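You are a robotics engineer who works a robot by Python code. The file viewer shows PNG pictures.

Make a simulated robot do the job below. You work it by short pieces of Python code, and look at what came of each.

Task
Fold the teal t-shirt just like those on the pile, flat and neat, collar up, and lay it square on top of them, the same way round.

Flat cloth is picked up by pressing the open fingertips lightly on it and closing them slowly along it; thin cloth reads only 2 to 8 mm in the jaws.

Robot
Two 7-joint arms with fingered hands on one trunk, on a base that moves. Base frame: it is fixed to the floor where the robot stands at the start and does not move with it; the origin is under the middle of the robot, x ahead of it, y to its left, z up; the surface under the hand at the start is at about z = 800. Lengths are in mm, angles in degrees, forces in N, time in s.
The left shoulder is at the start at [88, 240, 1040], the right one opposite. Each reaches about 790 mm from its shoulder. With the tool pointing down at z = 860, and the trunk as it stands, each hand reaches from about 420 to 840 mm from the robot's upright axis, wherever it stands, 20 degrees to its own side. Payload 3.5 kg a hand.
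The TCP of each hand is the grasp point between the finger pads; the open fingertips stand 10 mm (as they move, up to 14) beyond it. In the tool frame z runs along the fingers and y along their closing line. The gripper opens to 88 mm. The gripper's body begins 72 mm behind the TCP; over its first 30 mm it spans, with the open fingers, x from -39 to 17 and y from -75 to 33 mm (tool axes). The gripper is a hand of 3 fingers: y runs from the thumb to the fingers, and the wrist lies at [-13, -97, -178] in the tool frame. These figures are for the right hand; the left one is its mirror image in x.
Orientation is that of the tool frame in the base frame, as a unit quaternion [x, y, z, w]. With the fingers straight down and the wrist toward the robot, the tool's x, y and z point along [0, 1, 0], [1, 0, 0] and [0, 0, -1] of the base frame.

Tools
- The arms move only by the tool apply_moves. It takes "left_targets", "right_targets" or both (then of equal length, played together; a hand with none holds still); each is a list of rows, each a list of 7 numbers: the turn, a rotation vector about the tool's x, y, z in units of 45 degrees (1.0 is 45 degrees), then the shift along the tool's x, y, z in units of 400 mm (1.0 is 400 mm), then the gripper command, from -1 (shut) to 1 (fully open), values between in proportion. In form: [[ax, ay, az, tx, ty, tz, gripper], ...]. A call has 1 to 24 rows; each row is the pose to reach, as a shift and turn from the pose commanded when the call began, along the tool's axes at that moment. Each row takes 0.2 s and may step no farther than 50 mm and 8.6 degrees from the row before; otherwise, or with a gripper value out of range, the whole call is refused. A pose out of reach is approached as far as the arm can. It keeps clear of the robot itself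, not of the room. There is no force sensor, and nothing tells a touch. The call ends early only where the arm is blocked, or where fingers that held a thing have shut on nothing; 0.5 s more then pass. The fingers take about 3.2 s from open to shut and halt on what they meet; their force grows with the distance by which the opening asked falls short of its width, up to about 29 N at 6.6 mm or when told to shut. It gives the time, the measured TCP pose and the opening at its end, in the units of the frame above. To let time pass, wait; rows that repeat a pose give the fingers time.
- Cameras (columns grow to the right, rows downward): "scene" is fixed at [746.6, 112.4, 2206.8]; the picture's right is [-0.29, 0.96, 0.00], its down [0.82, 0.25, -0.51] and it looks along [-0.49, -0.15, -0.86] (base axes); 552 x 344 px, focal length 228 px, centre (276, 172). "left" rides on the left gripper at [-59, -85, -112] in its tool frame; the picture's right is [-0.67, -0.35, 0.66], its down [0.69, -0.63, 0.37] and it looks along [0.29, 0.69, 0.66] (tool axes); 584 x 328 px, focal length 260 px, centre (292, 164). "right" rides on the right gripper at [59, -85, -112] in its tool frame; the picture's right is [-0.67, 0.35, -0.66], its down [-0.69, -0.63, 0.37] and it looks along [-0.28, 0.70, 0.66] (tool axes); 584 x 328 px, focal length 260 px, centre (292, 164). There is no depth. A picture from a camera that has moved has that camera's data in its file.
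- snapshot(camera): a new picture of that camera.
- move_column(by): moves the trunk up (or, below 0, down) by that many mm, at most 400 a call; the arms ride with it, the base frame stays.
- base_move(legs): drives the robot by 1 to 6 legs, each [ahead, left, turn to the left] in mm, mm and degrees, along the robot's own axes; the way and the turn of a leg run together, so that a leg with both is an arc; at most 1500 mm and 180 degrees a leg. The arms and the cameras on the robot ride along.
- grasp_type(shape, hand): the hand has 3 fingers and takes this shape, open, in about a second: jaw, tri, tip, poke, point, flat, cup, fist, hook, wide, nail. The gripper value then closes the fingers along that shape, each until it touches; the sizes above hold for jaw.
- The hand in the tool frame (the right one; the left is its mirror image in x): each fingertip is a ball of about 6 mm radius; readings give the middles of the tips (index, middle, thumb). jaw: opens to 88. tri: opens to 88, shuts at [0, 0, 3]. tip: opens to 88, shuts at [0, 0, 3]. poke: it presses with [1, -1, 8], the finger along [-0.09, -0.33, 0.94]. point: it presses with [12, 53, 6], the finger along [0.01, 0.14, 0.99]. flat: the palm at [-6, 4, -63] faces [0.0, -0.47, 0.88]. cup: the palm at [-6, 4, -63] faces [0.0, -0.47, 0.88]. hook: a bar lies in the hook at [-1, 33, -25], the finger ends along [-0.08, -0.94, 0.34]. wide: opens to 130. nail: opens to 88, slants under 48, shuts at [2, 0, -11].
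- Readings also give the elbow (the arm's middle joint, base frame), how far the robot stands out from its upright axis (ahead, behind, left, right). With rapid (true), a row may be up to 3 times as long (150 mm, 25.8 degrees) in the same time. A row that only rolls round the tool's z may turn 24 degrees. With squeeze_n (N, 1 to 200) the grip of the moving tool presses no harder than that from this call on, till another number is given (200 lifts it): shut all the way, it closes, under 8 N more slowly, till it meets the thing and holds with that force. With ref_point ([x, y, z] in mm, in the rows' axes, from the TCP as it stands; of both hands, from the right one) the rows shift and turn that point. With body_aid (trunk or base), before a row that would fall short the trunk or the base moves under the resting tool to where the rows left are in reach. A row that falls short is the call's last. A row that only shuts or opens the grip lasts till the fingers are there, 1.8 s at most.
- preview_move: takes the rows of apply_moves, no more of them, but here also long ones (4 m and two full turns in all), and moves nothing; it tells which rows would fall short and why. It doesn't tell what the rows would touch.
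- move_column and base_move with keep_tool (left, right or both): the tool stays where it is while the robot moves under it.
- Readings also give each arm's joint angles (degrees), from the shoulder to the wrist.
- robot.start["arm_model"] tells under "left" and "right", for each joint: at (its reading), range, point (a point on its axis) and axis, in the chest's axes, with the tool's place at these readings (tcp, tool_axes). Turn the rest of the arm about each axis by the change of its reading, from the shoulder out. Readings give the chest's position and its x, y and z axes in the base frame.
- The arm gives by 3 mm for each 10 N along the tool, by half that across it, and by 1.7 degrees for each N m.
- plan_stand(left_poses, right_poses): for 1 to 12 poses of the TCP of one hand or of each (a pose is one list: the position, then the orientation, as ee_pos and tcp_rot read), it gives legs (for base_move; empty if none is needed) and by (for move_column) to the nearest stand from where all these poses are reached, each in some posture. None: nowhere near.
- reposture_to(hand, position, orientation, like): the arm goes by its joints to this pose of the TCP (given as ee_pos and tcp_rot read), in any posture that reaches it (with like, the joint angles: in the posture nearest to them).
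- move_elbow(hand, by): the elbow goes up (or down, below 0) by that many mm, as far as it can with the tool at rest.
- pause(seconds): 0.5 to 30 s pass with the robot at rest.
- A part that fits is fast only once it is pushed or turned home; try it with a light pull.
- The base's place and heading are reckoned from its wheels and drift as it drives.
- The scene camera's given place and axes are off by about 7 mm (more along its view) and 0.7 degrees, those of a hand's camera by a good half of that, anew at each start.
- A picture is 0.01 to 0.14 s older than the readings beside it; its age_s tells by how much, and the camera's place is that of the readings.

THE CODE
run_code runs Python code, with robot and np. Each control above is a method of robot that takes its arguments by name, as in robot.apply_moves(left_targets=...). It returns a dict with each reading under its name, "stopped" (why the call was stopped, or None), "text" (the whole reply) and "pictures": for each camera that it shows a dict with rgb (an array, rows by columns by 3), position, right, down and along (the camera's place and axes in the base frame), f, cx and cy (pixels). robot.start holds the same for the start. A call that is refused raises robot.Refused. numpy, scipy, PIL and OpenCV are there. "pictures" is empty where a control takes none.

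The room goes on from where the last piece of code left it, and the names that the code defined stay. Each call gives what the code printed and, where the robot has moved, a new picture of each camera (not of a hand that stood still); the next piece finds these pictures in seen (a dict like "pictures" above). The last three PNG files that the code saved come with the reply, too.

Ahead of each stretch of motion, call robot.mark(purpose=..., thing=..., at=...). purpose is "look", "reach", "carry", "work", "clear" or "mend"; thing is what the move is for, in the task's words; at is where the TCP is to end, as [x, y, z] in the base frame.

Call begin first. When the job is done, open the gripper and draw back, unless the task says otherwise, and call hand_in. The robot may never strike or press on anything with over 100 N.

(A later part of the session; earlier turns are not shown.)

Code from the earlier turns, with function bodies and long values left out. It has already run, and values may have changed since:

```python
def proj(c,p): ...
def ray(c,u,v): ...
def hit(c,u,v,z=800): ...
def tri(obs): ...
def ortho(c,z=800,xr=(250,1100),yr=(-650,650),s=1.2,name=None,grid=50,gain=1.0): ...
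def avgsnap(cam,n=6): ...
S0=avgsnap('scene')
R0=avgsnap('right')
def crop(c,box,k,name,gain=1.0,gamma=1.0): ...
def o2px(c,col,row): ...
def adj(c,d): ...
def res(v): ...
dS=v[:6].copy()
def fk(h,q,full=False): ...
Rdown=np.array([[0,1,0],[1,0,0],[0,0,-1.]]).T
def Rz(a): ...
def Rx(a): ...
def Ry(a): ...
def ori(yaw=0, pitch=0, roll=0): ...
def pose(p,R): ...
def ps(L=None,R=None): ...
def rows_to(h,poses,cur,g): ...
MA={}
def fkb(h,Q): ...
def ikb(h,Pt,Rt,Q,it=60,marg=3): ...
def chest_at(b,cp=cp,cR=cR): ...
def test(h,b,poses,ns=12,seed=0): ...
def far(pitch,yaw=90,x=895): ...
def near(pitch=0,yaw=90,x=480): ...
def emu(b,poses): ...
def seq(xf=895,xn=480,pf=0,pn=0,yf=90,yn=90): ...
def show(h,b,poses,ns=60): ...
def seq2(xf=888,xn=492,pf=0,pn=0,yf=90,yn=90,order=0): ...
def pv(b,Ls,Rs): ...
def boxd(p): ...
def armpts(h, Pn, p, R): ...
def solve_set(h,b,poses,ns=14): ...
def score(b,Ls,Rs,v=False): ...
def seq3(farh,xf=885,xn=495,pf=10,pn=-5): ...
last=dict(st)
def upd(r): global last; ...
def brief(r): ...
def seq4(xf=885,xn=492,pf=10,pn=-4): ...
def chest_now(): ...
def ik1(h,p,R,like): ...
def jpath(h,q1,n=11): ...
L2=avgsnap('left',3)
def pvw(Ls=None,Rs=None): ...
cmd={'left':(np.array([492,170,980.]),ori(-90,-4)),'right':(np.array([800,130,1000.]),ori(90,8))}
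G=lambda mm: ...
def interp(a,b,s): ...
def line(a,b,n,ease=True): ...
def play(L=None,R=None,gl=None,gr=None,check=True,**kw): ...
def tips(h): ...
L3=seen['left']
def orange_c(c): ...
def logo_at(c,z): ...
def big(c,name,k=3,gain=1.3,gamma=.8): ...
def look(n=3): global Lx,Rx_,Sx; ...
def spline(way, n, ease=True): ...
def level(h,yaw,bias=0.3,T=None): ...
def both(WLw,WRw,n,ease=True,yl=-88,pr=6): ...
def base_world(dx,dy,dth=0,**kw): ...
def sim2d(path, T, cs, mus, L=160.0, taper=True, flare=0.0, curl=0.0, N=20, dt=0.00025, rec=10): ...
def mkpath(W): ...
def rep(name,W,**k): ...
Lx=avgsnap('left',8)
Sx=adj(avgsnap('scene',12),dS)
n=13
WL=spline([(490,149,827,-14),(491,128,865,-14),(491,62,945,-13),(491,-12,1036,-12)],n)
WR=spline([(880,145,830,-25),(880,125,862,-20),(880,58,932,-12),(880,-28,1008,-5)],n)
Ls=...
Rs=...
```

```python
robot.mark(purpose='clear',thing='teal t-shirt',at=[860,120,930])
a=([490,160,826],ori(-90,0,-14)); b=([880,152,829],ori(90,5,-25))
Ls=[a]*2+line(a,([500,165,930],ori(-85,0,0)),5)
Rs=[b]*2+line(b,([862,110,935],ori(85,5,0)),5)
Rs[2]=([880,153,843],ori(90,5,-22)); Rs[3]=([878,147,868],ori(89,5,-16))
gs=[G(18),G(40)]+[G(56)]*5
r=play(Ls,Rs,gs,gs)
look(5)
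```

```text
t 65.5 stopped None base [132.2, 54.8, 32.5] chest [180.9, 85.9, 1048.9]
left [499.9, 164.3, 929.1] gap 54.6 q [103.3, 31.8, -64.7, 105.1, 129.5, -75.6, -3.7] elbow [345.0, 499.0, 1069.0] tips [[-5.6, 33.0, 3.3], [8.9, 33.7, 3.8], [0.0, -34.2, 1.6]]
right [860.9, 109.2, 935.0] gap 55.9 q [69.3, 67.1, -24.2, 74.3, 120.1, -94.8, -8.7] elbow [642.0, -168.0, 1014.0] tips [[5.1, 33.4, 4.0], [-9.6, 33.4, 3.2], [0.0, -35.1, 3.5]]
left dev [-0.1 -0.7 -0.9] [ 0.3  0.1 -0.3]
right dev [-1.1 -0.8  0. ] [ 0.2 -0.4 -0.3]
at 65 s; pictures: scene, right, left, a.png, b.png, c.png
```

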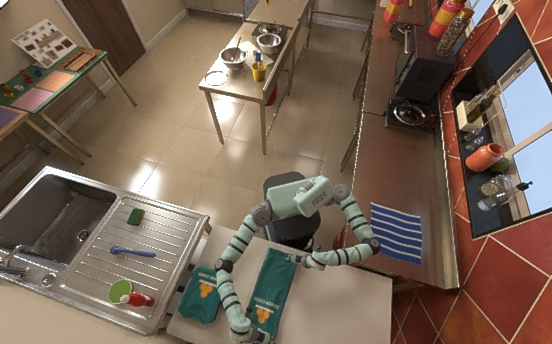

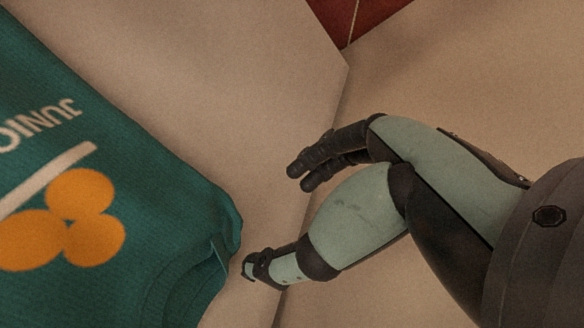

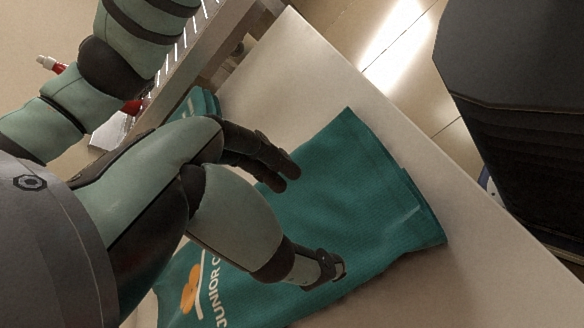

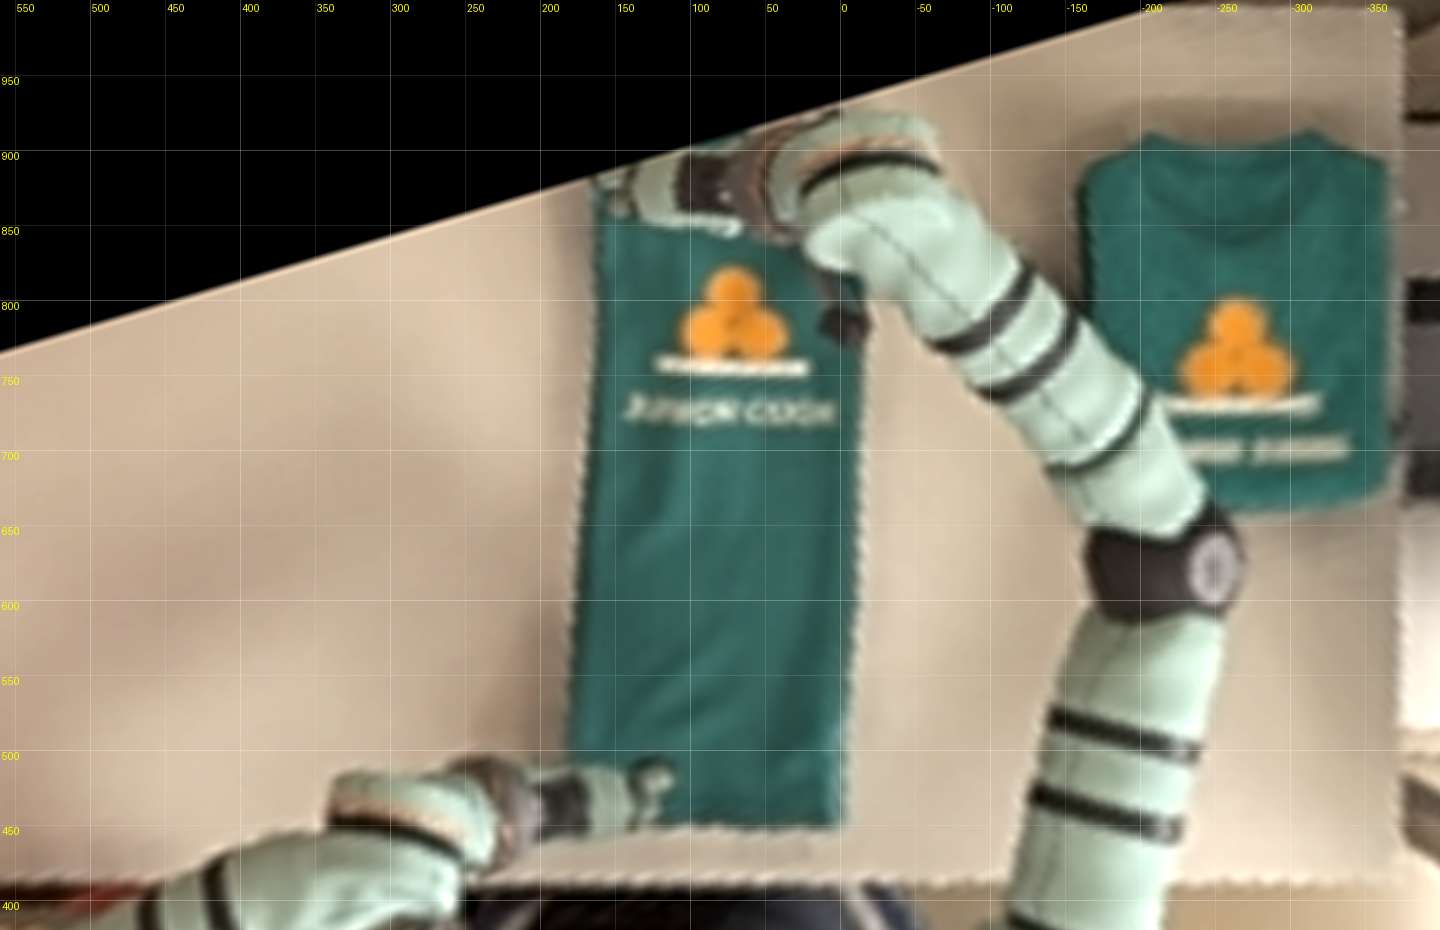

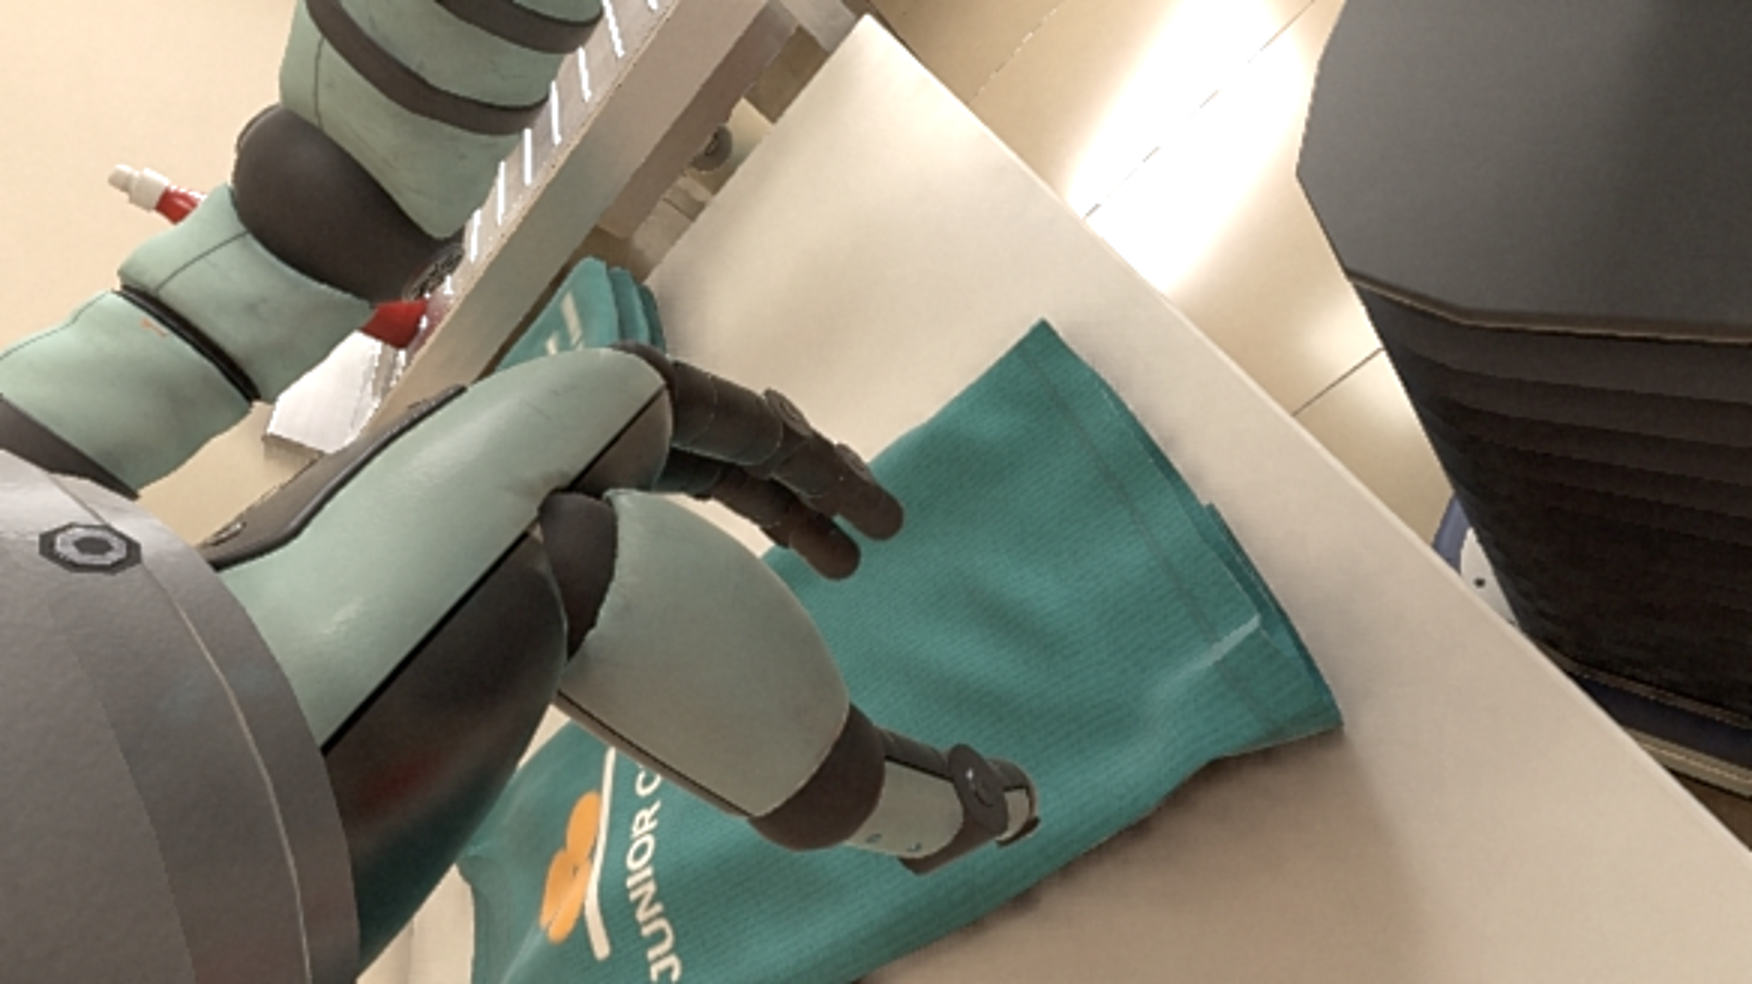

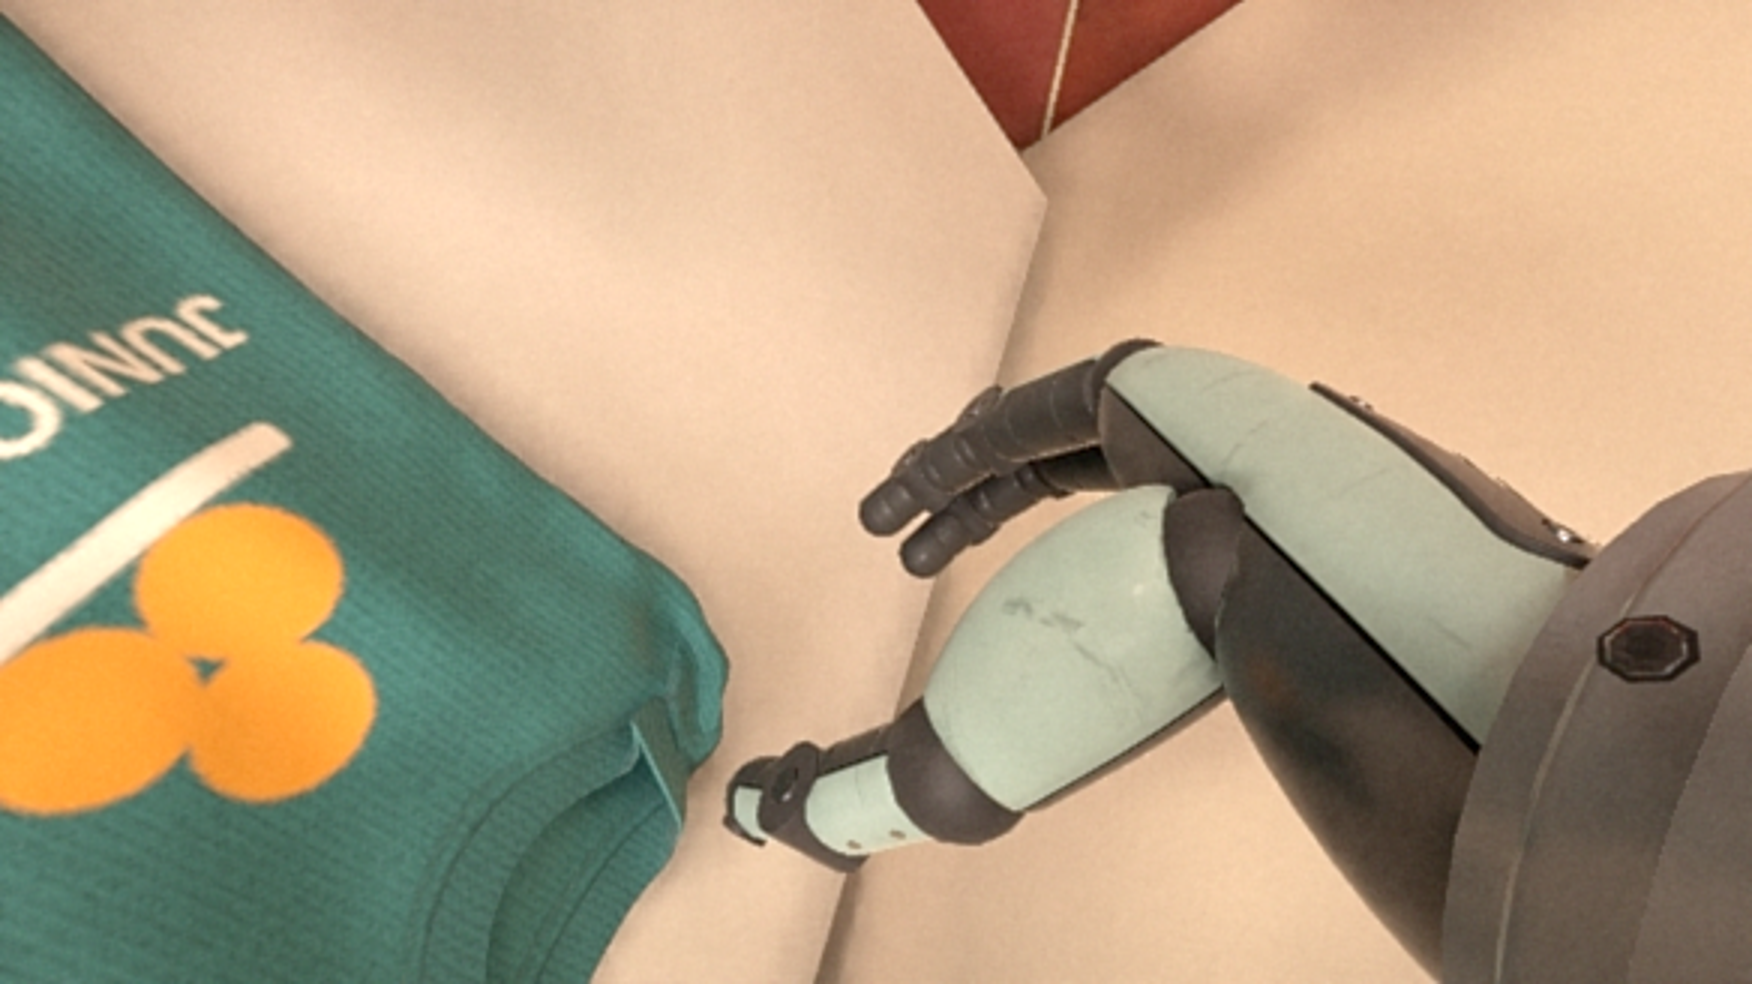

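```python
Rx_=avgsnap('right',10)
ortho(Rx_,z=812,xr=(680,960),yr=(20,220),s=4,name='a.png',gain=1.9)
crop(Rx_,(150,160,270,328),7,'b.png',2.0,.85)
ortho(Lx,z=810,xr=(420,960),yr=(-60,220),s=2.4,name='c.png',gain=1.4)
```

```text
at 65 s; pictures: a.png, b.png, c.png
```

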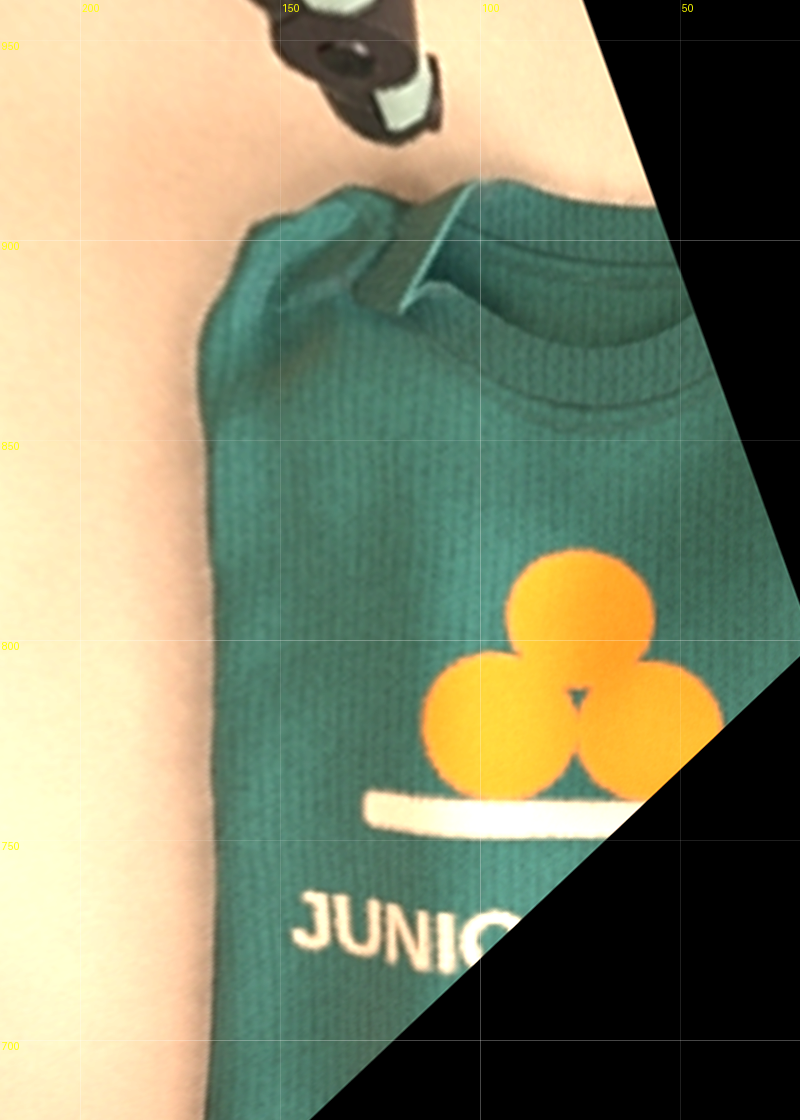

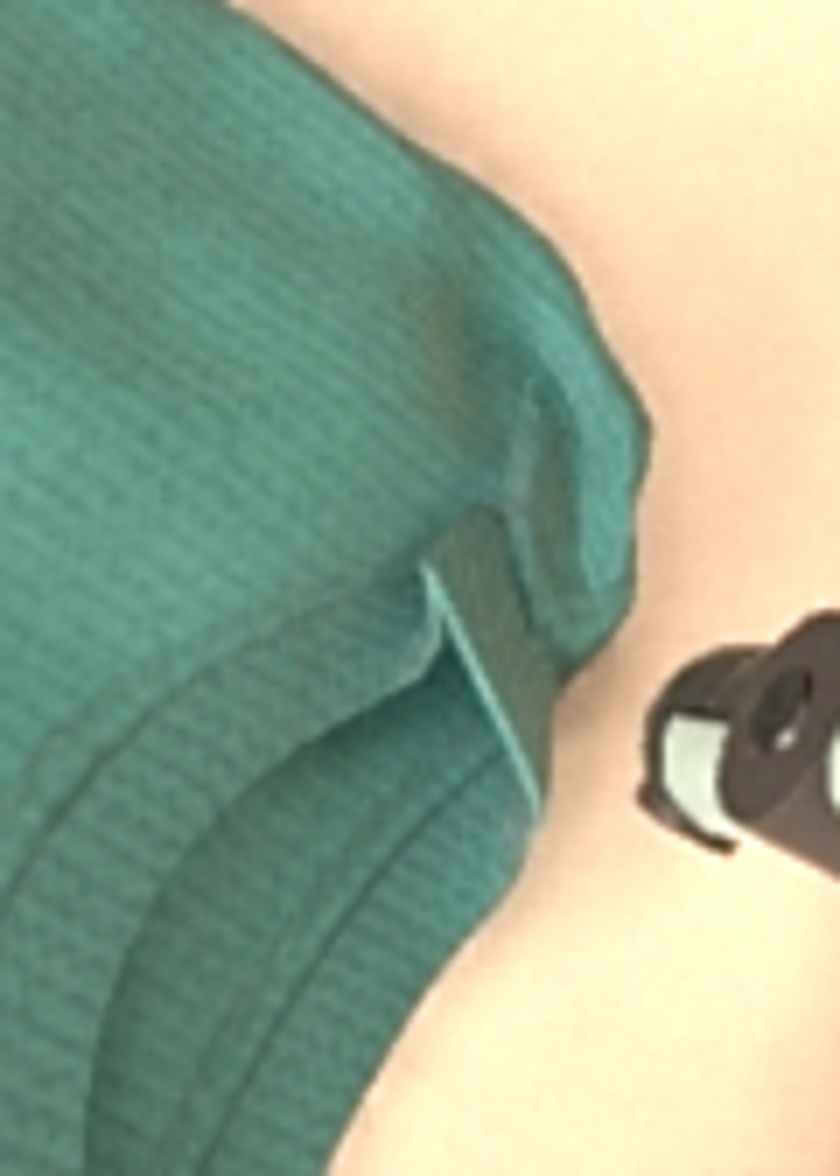

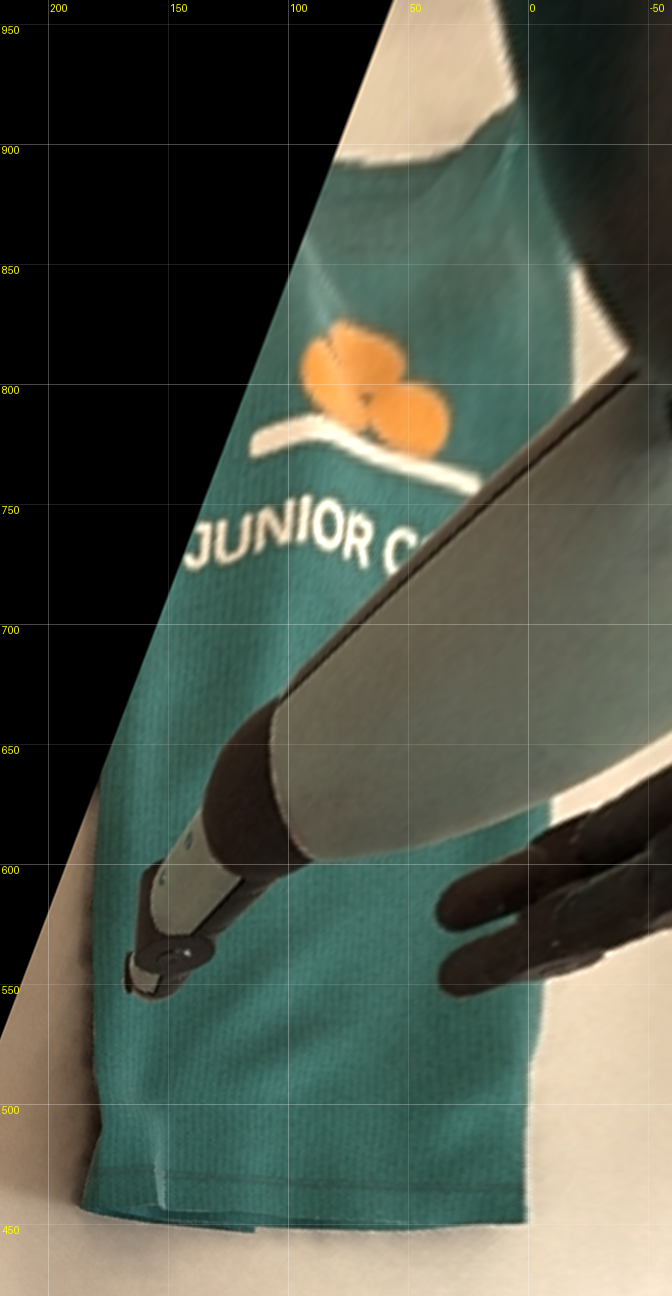

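```python
def o3(h,pitch,yaw=12,roll=6):
    s=1 if h=='right' else -1
    return Ry(-pitch)@Rx(s*roll)@Rz(s*yaw)@Rdown
def seq5(half=74,yc=79,yp=-251):
    way=[(682,yc,810,0),(760,yc-10,960,15),(850,yc-60,1095,30),(932,yp,1095,42),(932,yp,1068,42),(800,yp,960,46),(672,yp,884,50)]
    return [([x,y+half,z],o3('left',p)) for x,y,z,p in way],[([x,y-half,z],o3('right',p)) for x,y,z,p in way]
def solve_set(h,b,poses,ns=14):
    c,Rc=chest_at(b); m=MA[h]
    seeds=np.array([[a,bb,cc,90,q5,-100,50] for a,bb,cc in [(30,20,-10),(50,30,-10),(70,30,-40),(90,30,-60),(110,20,-80),(70,55,-30),(90,60,-55),(110,50,-80),(50,50,-50)] for q5 in (40,90)],float); ns=len(seeds)
    Pt=np.repeat([Rc.T@(np.array(p)-c) for p,R in poses],ns,0); Rt=np.repeat([Rc.T@R for p,R in poses],ns,0)
    Q,err,Pn=ikb(h,Pt,Rt,np.tile(seeds,(len(poses),1)),it=25)
    Q=Q.reshape(-1,ns,7);err=err.reshape(-1,ns);Pn=(Pn@Rc.T+c).reshape(-1,ns,7,3); out=[]
    for i,(p,R) in enumerate(poses):
        A,r=armpts(h,Pn[i],np.array(p),R)
        body=(boxd((A-c)@Rc)-r)[:,3:].min(1)
        mg=np.minimum(Q[i]-m['rng'][:,0],m['rng'][:,1]-Q[i]); mg[:,3]=np.minimum(Q[i][:,3]-15,(144-Q[i][:,3])*1.5)
        sc=np.minimum.reduce([mg.min(1)*2.5,body,Pn[i][:,3,2]-870,(-Q[i][:,5]-15)*2.5])-err[i]*3
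        j=np.argmax(sc); out.append((sc[j],Q[i][j],A[j],r,Pn[i][j,3],body[j]))
    return out
out=[]
for bx in (110,140,170):
    for by in (-100,-140,-180):
        for hd in (-10,0,10):
            Ls,Rs=seq5(); out.append((round(min(x[0] for x in solve_set('left',(bx,by,hd),Ls)+solve_set('right',(bx,by,hd),Rs))),bx,by,hd))
out.sort(reverse=True); print(out[:12])
score(out[0][1:],*seq5(),v=True)
# sink height
print(tri([(adj(S0,dS),209.5,216.5),(R0,*proj(R0,[400,-420,880])[0])]))
big(L2,'a.png')
```

```text
[(53, 140, -100, -10), (52, 140, -140, -10), (51, 110, -100, -10), (46, 110, -180, 0), (45, 110, -140, 0), (32, 170, -100, -10), (31, 170, -140, -10), (27, 140, -100, 0), (24, 140, -180, 0), (23, 140, -140, 0), (16, 170, -180, -10), (8, 140, -180, -10)]
[682, 153, 810] L 79.0 [ 16.  76.  -2. 123.  78. -73.  61.] [374. 393. 960.] R 82.0 [101.  10. -79.  78.  71. -79. 101.] [ 509. -320. 1018.] aa 32.0
[760, 143, 960] L 104.0 [ 37.  76.   1. 116.  83. -83.  60.] [434. 370. 982.] R 91.0 [113.  13. -73.  71.  70. -77.  92.] [ 510. -319. 1090.] aa 32.0
[850, 93, 1095] L 161.0 [ 71.  70. -17.  99.  74. -82.  56.] [ 518.  308. 1031.] R 92.0 [117.  14. -58.  54.  59. -68.  68.] [ 506. -316. 1116.] aa 32.0
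[932, -177, 1095] L 128.0 [101.  34. -50.  66.  37. -68.  72.] [ 594.   97. 1066.] R 98.0 [ 92.  22.  -9.  54.  47. -54.  11.] [ 504. -414. 1015.] aa 32.0
[932, -177, 1068] L 133.0 [ 95.  32. -45.  68.  32. -68.  70.] [ 594.   95. 1035.] R 94.0 [ 88.  22.  -9.  57.  46. -52.  11.] [ 500. -417.  995.] aa 32.0
[800, -177, 960] L 142.0 [ 90.  44. -70. 106.  29. -95. 113.] [ 588.  160. 1017.] R 82.0 [ 68.  52. -42. 104.  24. -48.  67.] [ 403. -565.  953.] aa 32.0
[672, -177, 884] L 75.0 [  81.   37.  -82.  124.   27. -129.  136.] [576. 143. 955.] R 53.0 [ 58.  68. -61. 130.  -7. -60. 106.] [ 331. -618.  966.] aa 32.0
(array([ 405.01, -382.09,  913.51]), [1.1751022345860442, 1.175102234585834])
at 65 s; pictures: a.png
```

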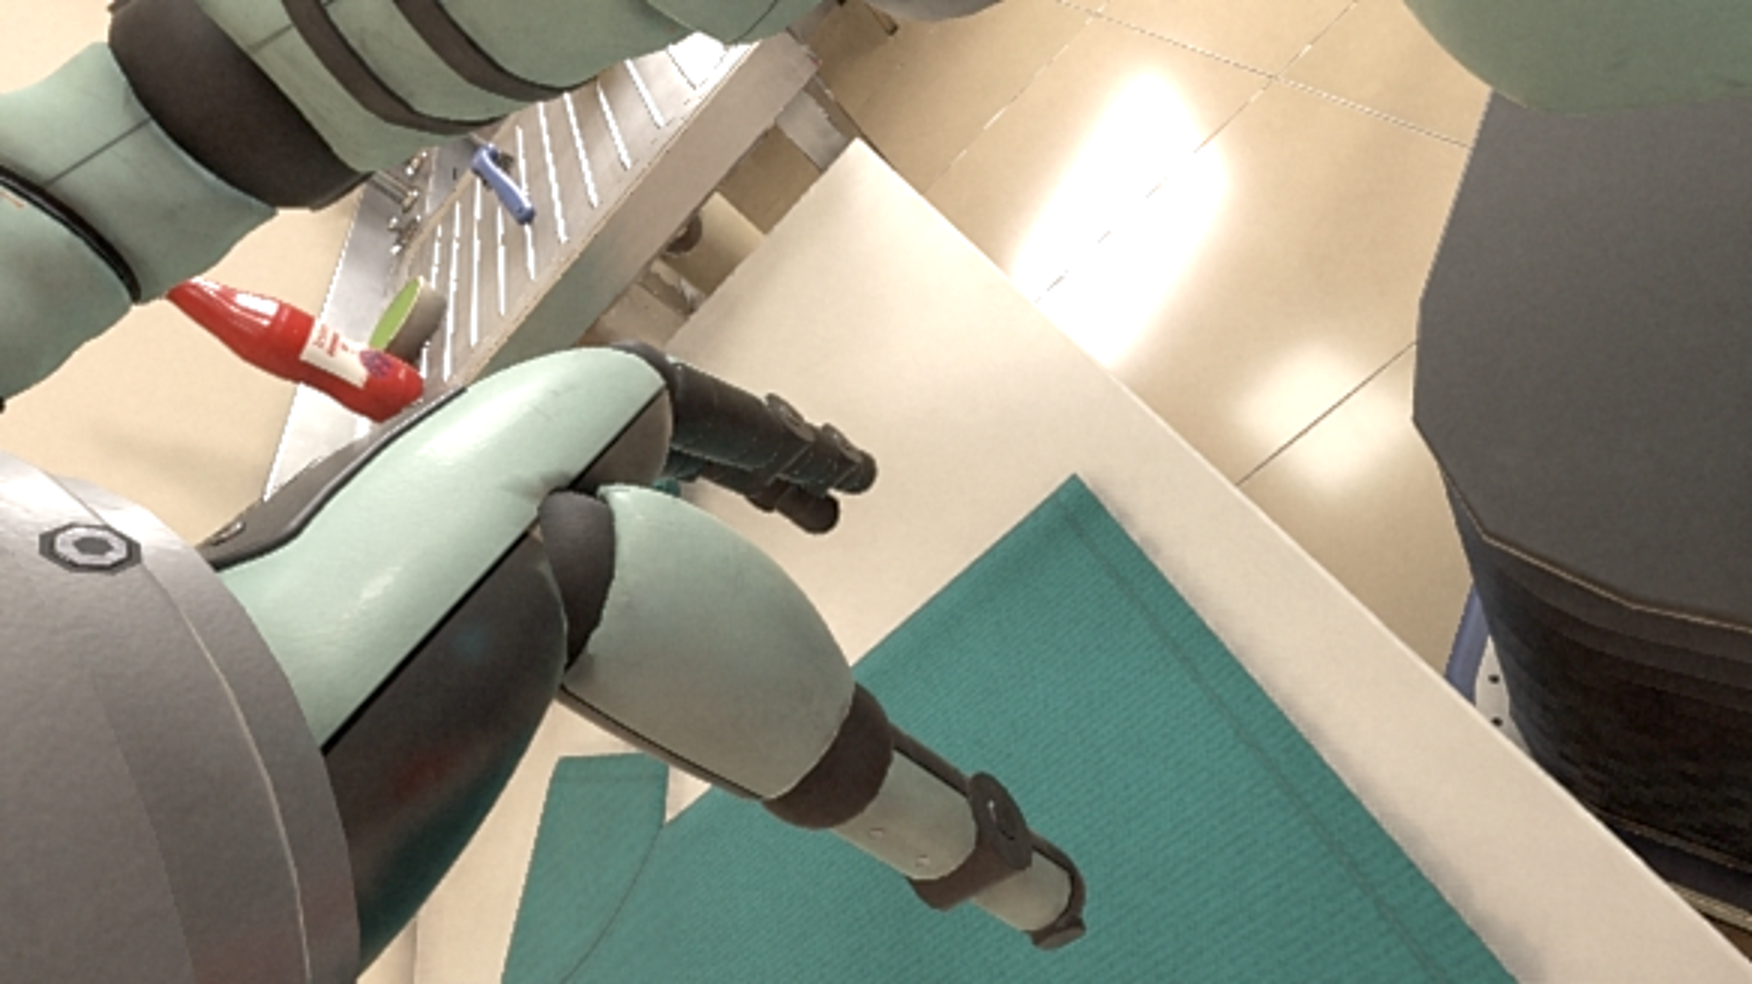

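```python
S=adj(S0,dS)
crop(S0,(160,200,230,340),7,'a.png',1.0,1.0)
crop(L2,(220,0,320,70),10,'b.png',1.2,.8)
crop(L3,(0,0,260,180),5,'c.png',1.1,.9)
```

```text
at 65 s; pictures: a.png, b.png, c.png
```

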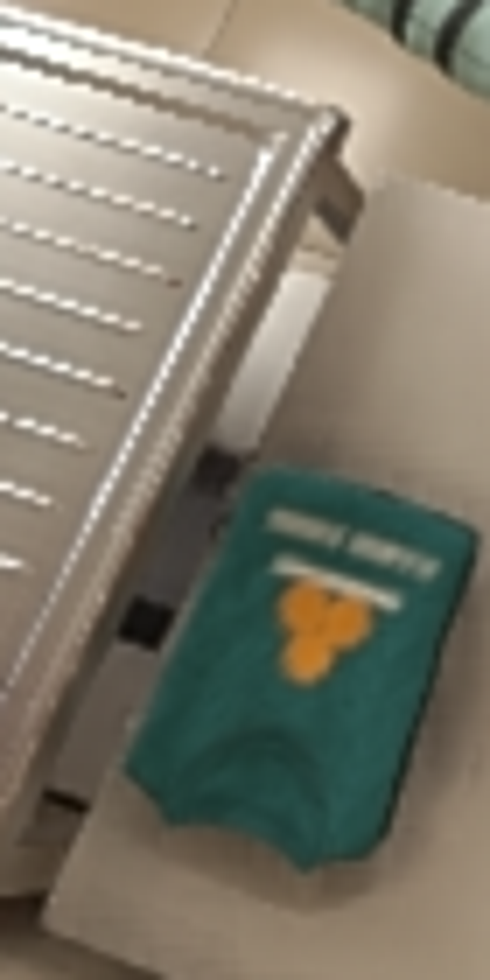

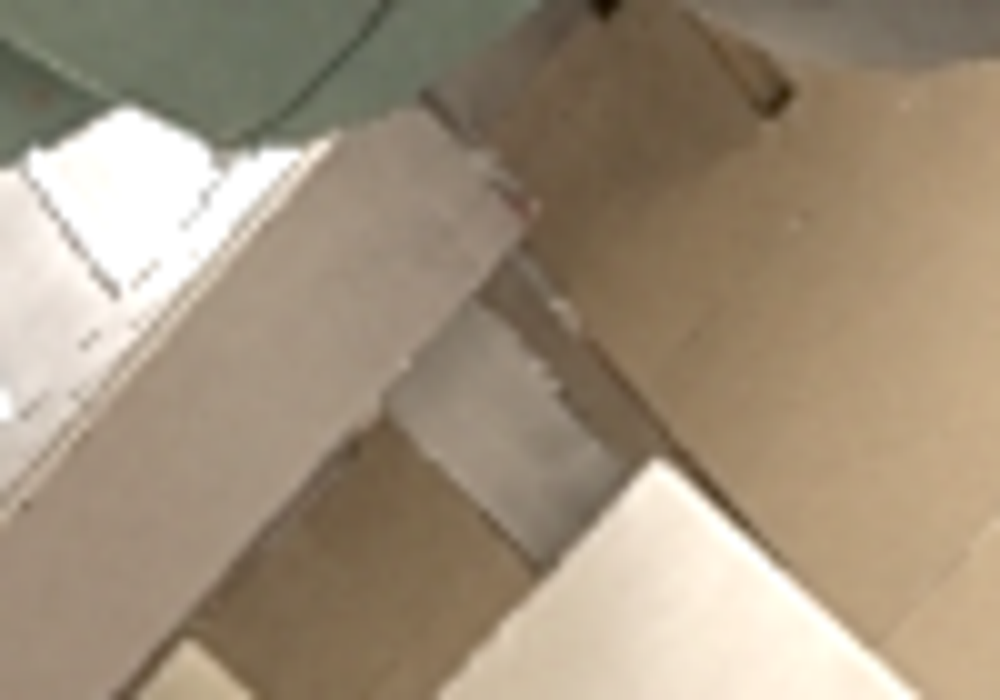

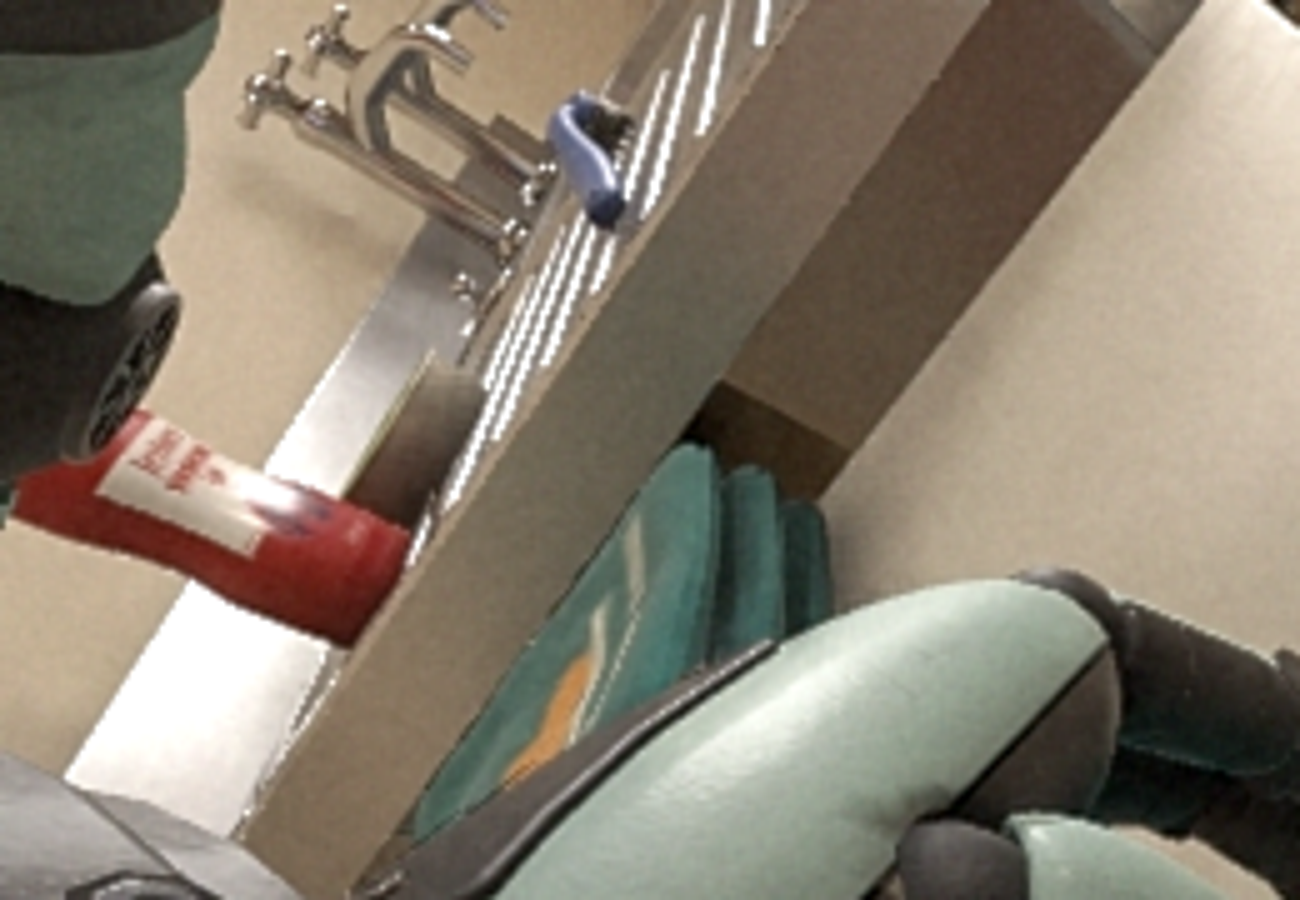

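```python
def yz_line(obs):
    A=[];b=[]
    for c,u,v_ in obs:
        d=ray(c,u,v_); n=np.array([d[2],-d[1]]); n/=np.linalg.norm(n); A.append(n); b.append(n@c['position'][1:])
    return np.linalg.lstsq(np.array(A),np.array(b),rcond=None)[0]
print('rim top',yz_line([(L3,600/5,310/5),(L3,400/5,580/5),(L2,220+16,35),(S,160+268/7,200+225/7)]))
print('rim bottom',yz_line([(L3,800/5,270/5),(L2,220+30,49),(S,160+300/7,200+235/7)]))
print('corner',tri([(S,160+349/7,200+122/7),(L2,220+53.5,21)]))
print('bottle',tri([(S,150.5,300),(L3,365/5,595/5)]), tri([(S,123,299),(Lx,122/3,178/3)]))
```

```text
rim top [-410.34  893.09]
rim bottom [-399.81  847.08]
corner (array([ 392.94, -402.31,  848.77]), [1.2732438322528385, 1.2732438322529565])
bottle (array([ 883.76, -479.36,  899.91]), [1.9661205271287532, 1.9661205271286228]) (array([ 890.71, -496.03, 1109.74]), [1.1624131408171376, 1.1624131408172325])
at 65 s; pictures: none, as the robot has not moved
```

```python
for yaw,roll in((0,0),(0,4),(0,7),(4,5),(0,10),(4,8),(6,10)):
    Ls=[([600,190,920],ori(-45)),([682,153,900],o3('left',0,yaw,roll))]; Rs=[([770,30,920],ori(45)),([682,5,900],o3('right',0,yaw,roll))]
    print(yaw,roll,[t[:170] for t in pvw(Ls,Rs)])
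def follow(h,q,poses,b=None,start=None,sub=6):
    c,Rc=chest_now() if b is None else chest_at(b)
    q=np.array(q,float); out=[]
    p,R,_,_=fkb(h,q[None]); prev=(Rc@p[0]+c,Rc@R[0])
    for ps_ in poses:
        for p,R in line(prev,ps_,sub,False):
            Q,e,Pn=ikb(h,(Rc.T@(p-c))[None],(Rc.T@R)[None],q[None],it=4); q=Q[0]
        prev=ps_; out.append((q.copy(),e[0],Pn[0]@Rc.T+c))
    return out
o=follow('right',[76.7,80,-26.5,59.8,141.7,-118,-16.7],[([879,7,957],ori(90,5,-24)),([880,148,830],ori(90,5,-25))]); print(o[-1][0],o[-1][2][3])
o=follow('left',[116.5,9.1,-56,89.3,130.3,-69,1.3],[([492,17,957],ori(-90,0,-18)),([490,157,827],ori(-90,0,-14))]); print(o[-1][0],o[-1][2][3])
```

```text
0 0 ['every row is in reach']
0 4 ['every row is in reach']
0 7 ['every row is in reach']
4 5 ['every row is in reach']
0 10 ['every row is in reach']
4 8 ['every row is in reach']
6 10 ['every row is in reach']
[  83.67   46.39  -42.23   45.34  105.52 -104.51  -15.51] [ 653.83  -43.18 1005.43]
[ 79.8   29.64 -63.07 104.27 122.06 -68.02 -25.06] [312.4  507.15 945.01]
at 65 s; pictures: scene
```

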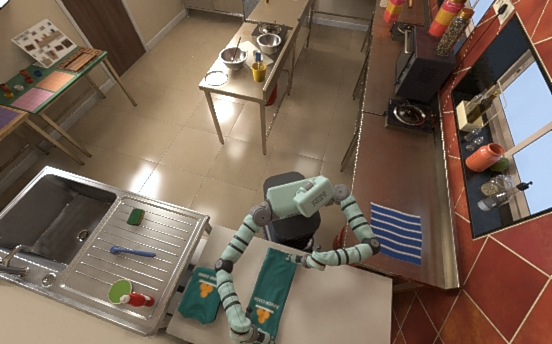

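```python
def sinkd(P_):
    d=np.stack([np.maximum(390-P_[...,0],0),np.maximum(P_[...,1]+400,0),np.maximum(P_[...,2]-897,0)],-1); return np.linalg.norm(d,axis=-1)
def tabled(P_):
    d=np.stack([np.maximum(408-P_[...,0],0),np.maximum(P_[...,2]-800,0)],-1); return np.linalg.norm(d,axis=-1)
def stage(b,pend=35,verbose=True,ptop=38):
    b0=np.array(last['robot x, y, heading']); worst=1e9
    for h,s in(('left',1),('right',-1)):
        pre=([682,79+s*74,890],o3(h,0,4,6))
        q=follow(h,last[h+'_joint angles'],[pre],sub=12)[-1][0]
        if verbose: print(h,'pre',q.round())
        for f in np.linspace(0,1,11)[1:]: q=follow(h,q,[pre],b=b0+(np.array(b)-b0)*f,sub=1)[-1][0]
        way=[(682,79,810,0),(760,70,960,15),(850,20,1095,28),(932,-251,1095,ptop),(932,-251,1068,ptop),(800,-251,960,(ptop+pend)/2),(672,-251,884,pend)]
        Ps=[([x,y+s*74,z],o3(h,p,4,6)) for x,y,z,p in way]
        c,Rc=chest_at(b)
        for (p,R),(q,e,Pn) in zip(Ps,follow(h,q,Ps,b=b)):
            A,r=armpts(h,Pn,np.array(p),R); mg=np.minimum(q-MA[h]['rng'][:,0],MA[h]['rng'][:,1]-q).min()
            sd=(sinkd(A)-r).min(); td=(tabled(A[:11])-r[:11]).min(); bd=(boxd((A-c)@Rc)-r)[3:].min(); worst=min(worst,sd,td,bd,mg*3-e*3)
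            if verbose: print('  ',p,q.round(),'e',e.round(),'elbow',Pn[3].round(),'sink',sd.round(),'table',td.round(),'body',bd.round())
    return worst
for b in [(130,-120,-10),(130,-160,-10),(130,-160,0),(110,-190,0),(130,-120,0),(130,-200,-10)]: print(b,stage(b,verbose=False).round())
stage((130,-160,-5))
```

```text
(130, -120, -10) -12.0
(130, -160, -10) -1059.0
(130, -160, 0) -4.0
(110, -190, 0) -6.0
(130, -120, 0) 10.0
(130, -200, -10) -1021.0
left pre [117.  15. -85.  77.  89. -64.  80.]
   [682, 153, 810] [ 90. 100. -96. 117.  69. -38.  72.] e 0.0 elbow [ 375.  335. 1115.] sink 483.0 table 137.0 body 267.0
   [760, 144, 960] [103. 100. -87. 111.  79. -45.  65.] e 0.0 elbow [ 377.  328. 1138.] sink 496.0 table 255.0 body 261.0
   [850, 94, 1095] [113.  85. -81.  92.  81. -51.  63.] e 0.0 elbow [ 443.  282. 1156.] sink 492.0 table 254.0 body 232.0
   [932, -177, 1095] [117.  38. -82.  60.  55. -57.  87.] e 0.0 elbow [ 554.   70. 1142.] sink 268.0 table 242.0 body 135.0
   [932, -177, 1068] [115.  38. -83.  62.  51. -57.  91.] e 0.0 elbow [ 557.   74. 1130.] sink 247.0 table 238.0 body 141.0
   [800, -177, 960] [105.  48. -84. 104.  44. -87. 124.] e 0.0 elbow [ 554.  137. 1091.] sink 180.0 table 196.0 body 178.0
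   [672, -177, 884] [  94.   44.  -85.  127.   49. -120.  147.] e 0.0 elbow [ 555.  135. 1030.] sink 155.0 table 124.0 body 137.0
right pre [ 20. 114.  -7. 141.  84. -76. 120.]
   [682, 5, 810] [ 92.  -2. -61.  65.  61. -96. 104.] e 0.0 elbow [ 493. -304.  963.] sink 62.0 table 113.0 body 104.0
   [760, -4, 960] [107.   1. -56.  58.  58. -92.  95.] e 0.0 elbow [ 506. -298. 1045.] sink 111.0 table 195.0 body 95.0
   [850, -54, 1095] [120.   5. -53.  38.  54. -73.  75.] e 0.0 elbow [ 499. -295. 1119.] sink 148.0 table 242.0 body 73.0
   [932, -325, 1095] [102.  39. -51.  58.  54. -51.  54.] e 0.0 elbow [ 511. -493. 1079.] sink 121.0 table 220.0 body 166.0
   [932, -325, 1068] [ 99.  39. -51.  61.  50. -50.  57.] e 0.0 elbow [ 510. -499. 1064.] sink 112.0 table 209.0 body 171.0
   [800, -325, 960] [ 76.  52. -48. 106.  37. -70.  85.] e 0.0 elbow [ 453. -589.  983.] sink 36.0 table 133.0 body 217.0
   [672, -325, 884] [ 57.  57. -48. 132.  28. -85.  99.] e 0.0 elbow [ 390. -628.  930.] sink -17.0 table 81.0 body 160.0
at 65 s; pictures: none, as the robot has not moved
```

```python
def swivel(h,q,pose_,b,dz):
    c,Rc=chest_at(b); q=np.array(q,float); Pt=(Rc.T@(np.array(pose_[0])-c))[None]; Rt=(Rc.T@pose_[1])[None]
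    ez=lambda q:(Rc@fkb(h,q[None])[2][0,3]+c)[2]; z0=ez(q)
    for i in range(200):
        if ez(q)>=z0+dz: break
        p,R,Pn,An=fkb(h,q[None]); J=np.concatenate([np.cross(An,p[:,None]-Pn)/300,An],2)[0].T
        nv=np.linalg.svd(J)[2][-1]; nv*=np.sign(ez(q+nv*.1)-ez(q)); q=ikb(h,Pt,Rt,(q+nv*1.5)[None],it=3)[0][0]
    return q
def stage2(b,dz,pend=35,verbose=True,ptop=38,preR=([760,0,920],ori(25))):
    b0=np.array(last['robot x, y, heading']); worst=1e9
    for h,s in(('left',1),('right',-1)):
        pre=([682,153,900],o3(h,0,4,6)) if h=='left' else preR
        q=follow(h,last[h+'_joint angles'],[pre],sub=12)[-1][0]
        if verbose: print(h,'pre',q.round())
        for f in np.linspace(0,1,11)[1:]:
            q,e,Pn=follow(h,q,[pre],b=b0+(np.array(b)-b0)*f,sub=1)[-1]
        if verbose: print(h,'after base',q.round(),e.round(),Pn[3].round())
        if h=='right' and dz: q=swivel(h,q,pre,b,dz)
        way=[(682,79,810,0),(760,70,960,15),(850,0,1095,28),(932,-251,1095,ptop),(932,-251,1068,ptop),(800,-251,960,(ptop+pend)/2),(672,-251,884,pend)]
        Ps=[([x,y+s*74,z],o3(h,p,4,6)) for x,y,z,p in way]
        c,Rc=chest_at(b)
        for (p,R),(q,e,Pn) in zip(Ps,follow(h,q,Ps,b=b)):
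            A,r=armpts(h,Pn,np.array(p),R); mg=np.minimum(q-MA[h]['rng'][:,0],MA[h]['rng'][:,1]-q).min()
            sd=(sinkd(A)-r).min(); td=(tabled(A[:11])-r[:11]).min(); bd=(boxd((A-c)@Rc)-r)[3:].min(); worst=min(worst,sd,td,bd,mg*3-e*3)
            if verbose: print('  ',p,q.round(),'e',e.round(),'elbow',Pn[3].round(),'sink',sd.round(),'table',td.round(),'body',bd.round())
    return worst
for b in [(130,-100,0),(110,-100,-5),(130,-60,-8),(110,-60,-10),(110,-140,0),(100,-100,0)]: print(b,[stage2(b,dz,verbose=False).round() for dz in (0,50,100)])
stage2((115,-90,-5),70)
```

```text
(130, -100, 0) [np.float64(12.0), np.float64(19.0), np.float64(18.0)]
(110, -100, -5) [np.float64(-2.0), np.float64(32.0), np.float64(32.0)]
(130, -60, -8) [np.float64(3.0), np.float64(32.0), np.float64(32.0)]
(110, -60, -10) [np.float64(1.0), np.float64(32.0), np.float64(9.0)]
(110, -140, 0) [np.float64(-4.0), np.float64(30.0), np.float64(30.0)]
(100, -100, 0) [np.float64(-20.0), np.float64(-20.0), np.float64(-20.0)]
left pre [118.  15. -85.  77.  91. -64.  80.]
left after base [105.  95. -92. 120.  86. -58.  78.] 0.0 [ 386.  388. 1136.]
   [682, 153, 810] [ 94.  89. -95. 118.  65. -48.  88.] e 0.0 elbow [ 409.  382. 1105.] sink 483.0 table 137.0 body 254.0
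   [760, 144, 960] [107.  90. -88. 111.  74. -53.  80.] e 0.0 elbow [ 410.  373. 1138.] sink 496.0 table 256.0 body 246.0
   [850, 74, 1095] [117.  72. -83.  89.  75. -57.  76.] e 0.0 elbow [ 472.  303. 1165.] sink 475.0 table 258.0 body 206.0
   [932, -177, 1095] [121.  19. -84.  33.  60. -50.  78.] e 0.0 elbow [ 528.   40. 1133.] sink 268.0 table 245.0 body 94.0
   [932, -177, 1068] [119.  20. -85.  37.  56. -50.  84.] e 0.0 elbow [ 533.   49. 1122.] sink 247.0 table 241.0 body 102.0
   [800, -177, 960] [111.  35. -88.  89.  47. -84. 125.] e 0.0 elbow [ 548.  133. 1100.] sink 180.0 table 196.0 body 144.0
   [672, -177, 884] [ 102.   32.  -89.  113.   53. -117.  149.] e 0.0 elbow [ 551.  132. 1049.] sink 155.0 table 124.0 body 155.0
right pre [ 36. 109. -19. 122.  94. -66.  72.]
right after base [101.   8. -48.  54.  74. -88.  57.] 0.0 [ 502. -269. 1029.]
   [682, 5, 810] [112.  16. -95.  79.  79. -71. 114.] e 0.0 elbow [ 507. -293. 1078.] sink 145.0 table 137.0 body 112.0
   [760, -4, 960] [123.  20. -90.  72.  79. -71. 105.] e 0.0 elbow [ 497. -298. 1141.] sink 174.0 table 256.0 body 94.0
   [850, -74, 1095] [127.  26. -85.  57.  76. -61.  83.] e 0.0 elbow [ 489. -321. 1172.] sink 183.0 table 270.0 body 97.0
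   [932, -325, 1095] [115.  48. -86.  51.  76. -29.  48.] e 0.0 elbow [ 476. -447. 1139.] sink 160.0 table 258.0 body 163.0
   [932, -325, 1068] [112.  49. -86.  54.  69. -27.  55.] e 0.0 elbow [ 477. -453. 1128.] sink 154.0 table 252.0 body 168.0
   [800, -325, 960] [ 94.  69. -77. 102.  32. -48.  98.] e 0.0 elbow [ 411. -558. 1079.] sink 90.0 table 196.0 body 228.0
   [672, -325, 884] [ 77.  79. -75. 130.  19. -65. 116.] e 0.0 elbow [ 353. -601. 1050.] sink 32.0 table 124.0 body 199.0
at 65 s; pictures: none, as the robot has not moved
```

```python
robot.mark(purpose='reach',thing='teal t-shirt, middle of the strip',at=[682,79,812])
r=play(line(cmd['left'],([682,153,900],o3('left',0,4,6)),14),line(cmd['right'],([760,0,920],ori(25)),14),G(52),G(52))
if r is not None:
    b=last['robot x, y, heading']
    r=base_world(110-b[0],-100-b[1],-5-b[2],keep_tool='both'); print(r['text'])
    look(5)
```

```text
t 69.3 stopped None base [132.3, 54.8, 32.5] chest [181.1, 85.8, 1047.3]
left [681.9, 152.7, 899.3] gap 52.6 q [118.9, 15.3, -84.5, 78.0, 91.1, -64.6, 80.8] elbow [390.0, 400.0, 1115.0] tips [[-4.7, 32.0, 3.6], [9.6, 31.5, 2.6], [0.4, -32.6, 2.0]]
right [759.3, -1.1, 919.2] gap 52.1 q [38.1, 112.8, -22.9, 123.0, 94.5, -60.9, 70.7] elbow [532.0, -301.0, 1150.0] tips [[4.3, 31.5, 2.4], [-8.7, 31.7, 3.0], [0.2, -32.1, 3.7]]
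left dev [-0.1 -0.3 -0.7] [ 0.4 -0.1 -0.1]
right dev [-0.7 -1.1 -0.8] [ 0.4 -0.1  0.1]
t 75.2 stopped None base [115.3, -97.4, -4.7] chest [167.6, -99.5, 1047.0]
left [682.0, 155.6, 899.2] gap 52.6 q [106.1, 96.1, -92.4, 120.2, 86.7, -57.2, 76.5] elbow [377.0, 386.0, 1137.0] tips [[-4.7, 32.0, 3.6], [9.6, 31.5, 2.6], [0.4, -32.6, 2.0]]
right [759.3, 2.3, 919.5] gap 52.1 q [102.6, 8.1, -50.2, 54.3, 76.0, -88.0, 59.0] elbow [501.0, -272.0, 1035.0] tips [[4.3, 31.5, 2.4], [-8.7, 31.7, 3.0], [0.2, -32.1, 3.7]]
{'left': array([ 0. ,  2.6, -0.8]), 'right': array([-0.7,  2.3, -0.5])}
t: 75.2
left_ee_pos: [682.0, 155.6, 899.2]
left_tcp_rot: [0.732, 0.68, -0.035, 0.039]
left_finger_gap: 52.6
left_shape: jaw
left_fingertips: [[-4.7, 32.0, 3.6], [9.6, 31.5, 2.6], [0.4, -32.6, 2.0]]
left_joint angles: [106.1, 96.1, -92.4, 120.2, 86.7, -57.2, 76.5]
left_elbow: [377.0, 386.0, 1137.0]
right_ee_pos: [759.3, 2.3, 919.5]
right_tcp_rot: [0.539, 0.842, -0.001, 0.001]
right_finger_gap: 52.1
right_shape: jaw
right_fingertips: [[4.3, 31.5, 2.4], [-8.7, 31.7, 3.0], [0.2, -32.1, 3.7]]
right_joint angles: [102.6, 8.1, -50.2, 54.3, 76.0, -88.0, 59.0]
right_elbow: [501.0, -272.0, 1035.0]
trunk travel left (down, up): [-132.0, 322.0]
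robot x, y, heading: [115.3, -97.4, -4.7]
stands out: [700.0, 240.0, 580.0, 310.0]
chest position: [167.6, -99.5, 1047.0]
chest axes: [[0.9584, -0.0815, -0.2737], [0.0843, 0.9964, -0.0017], [0.2729, -0.0214, 0.9618]]
at 75 s; pictures: scene, right, left, a.png, b.png, c.png
```

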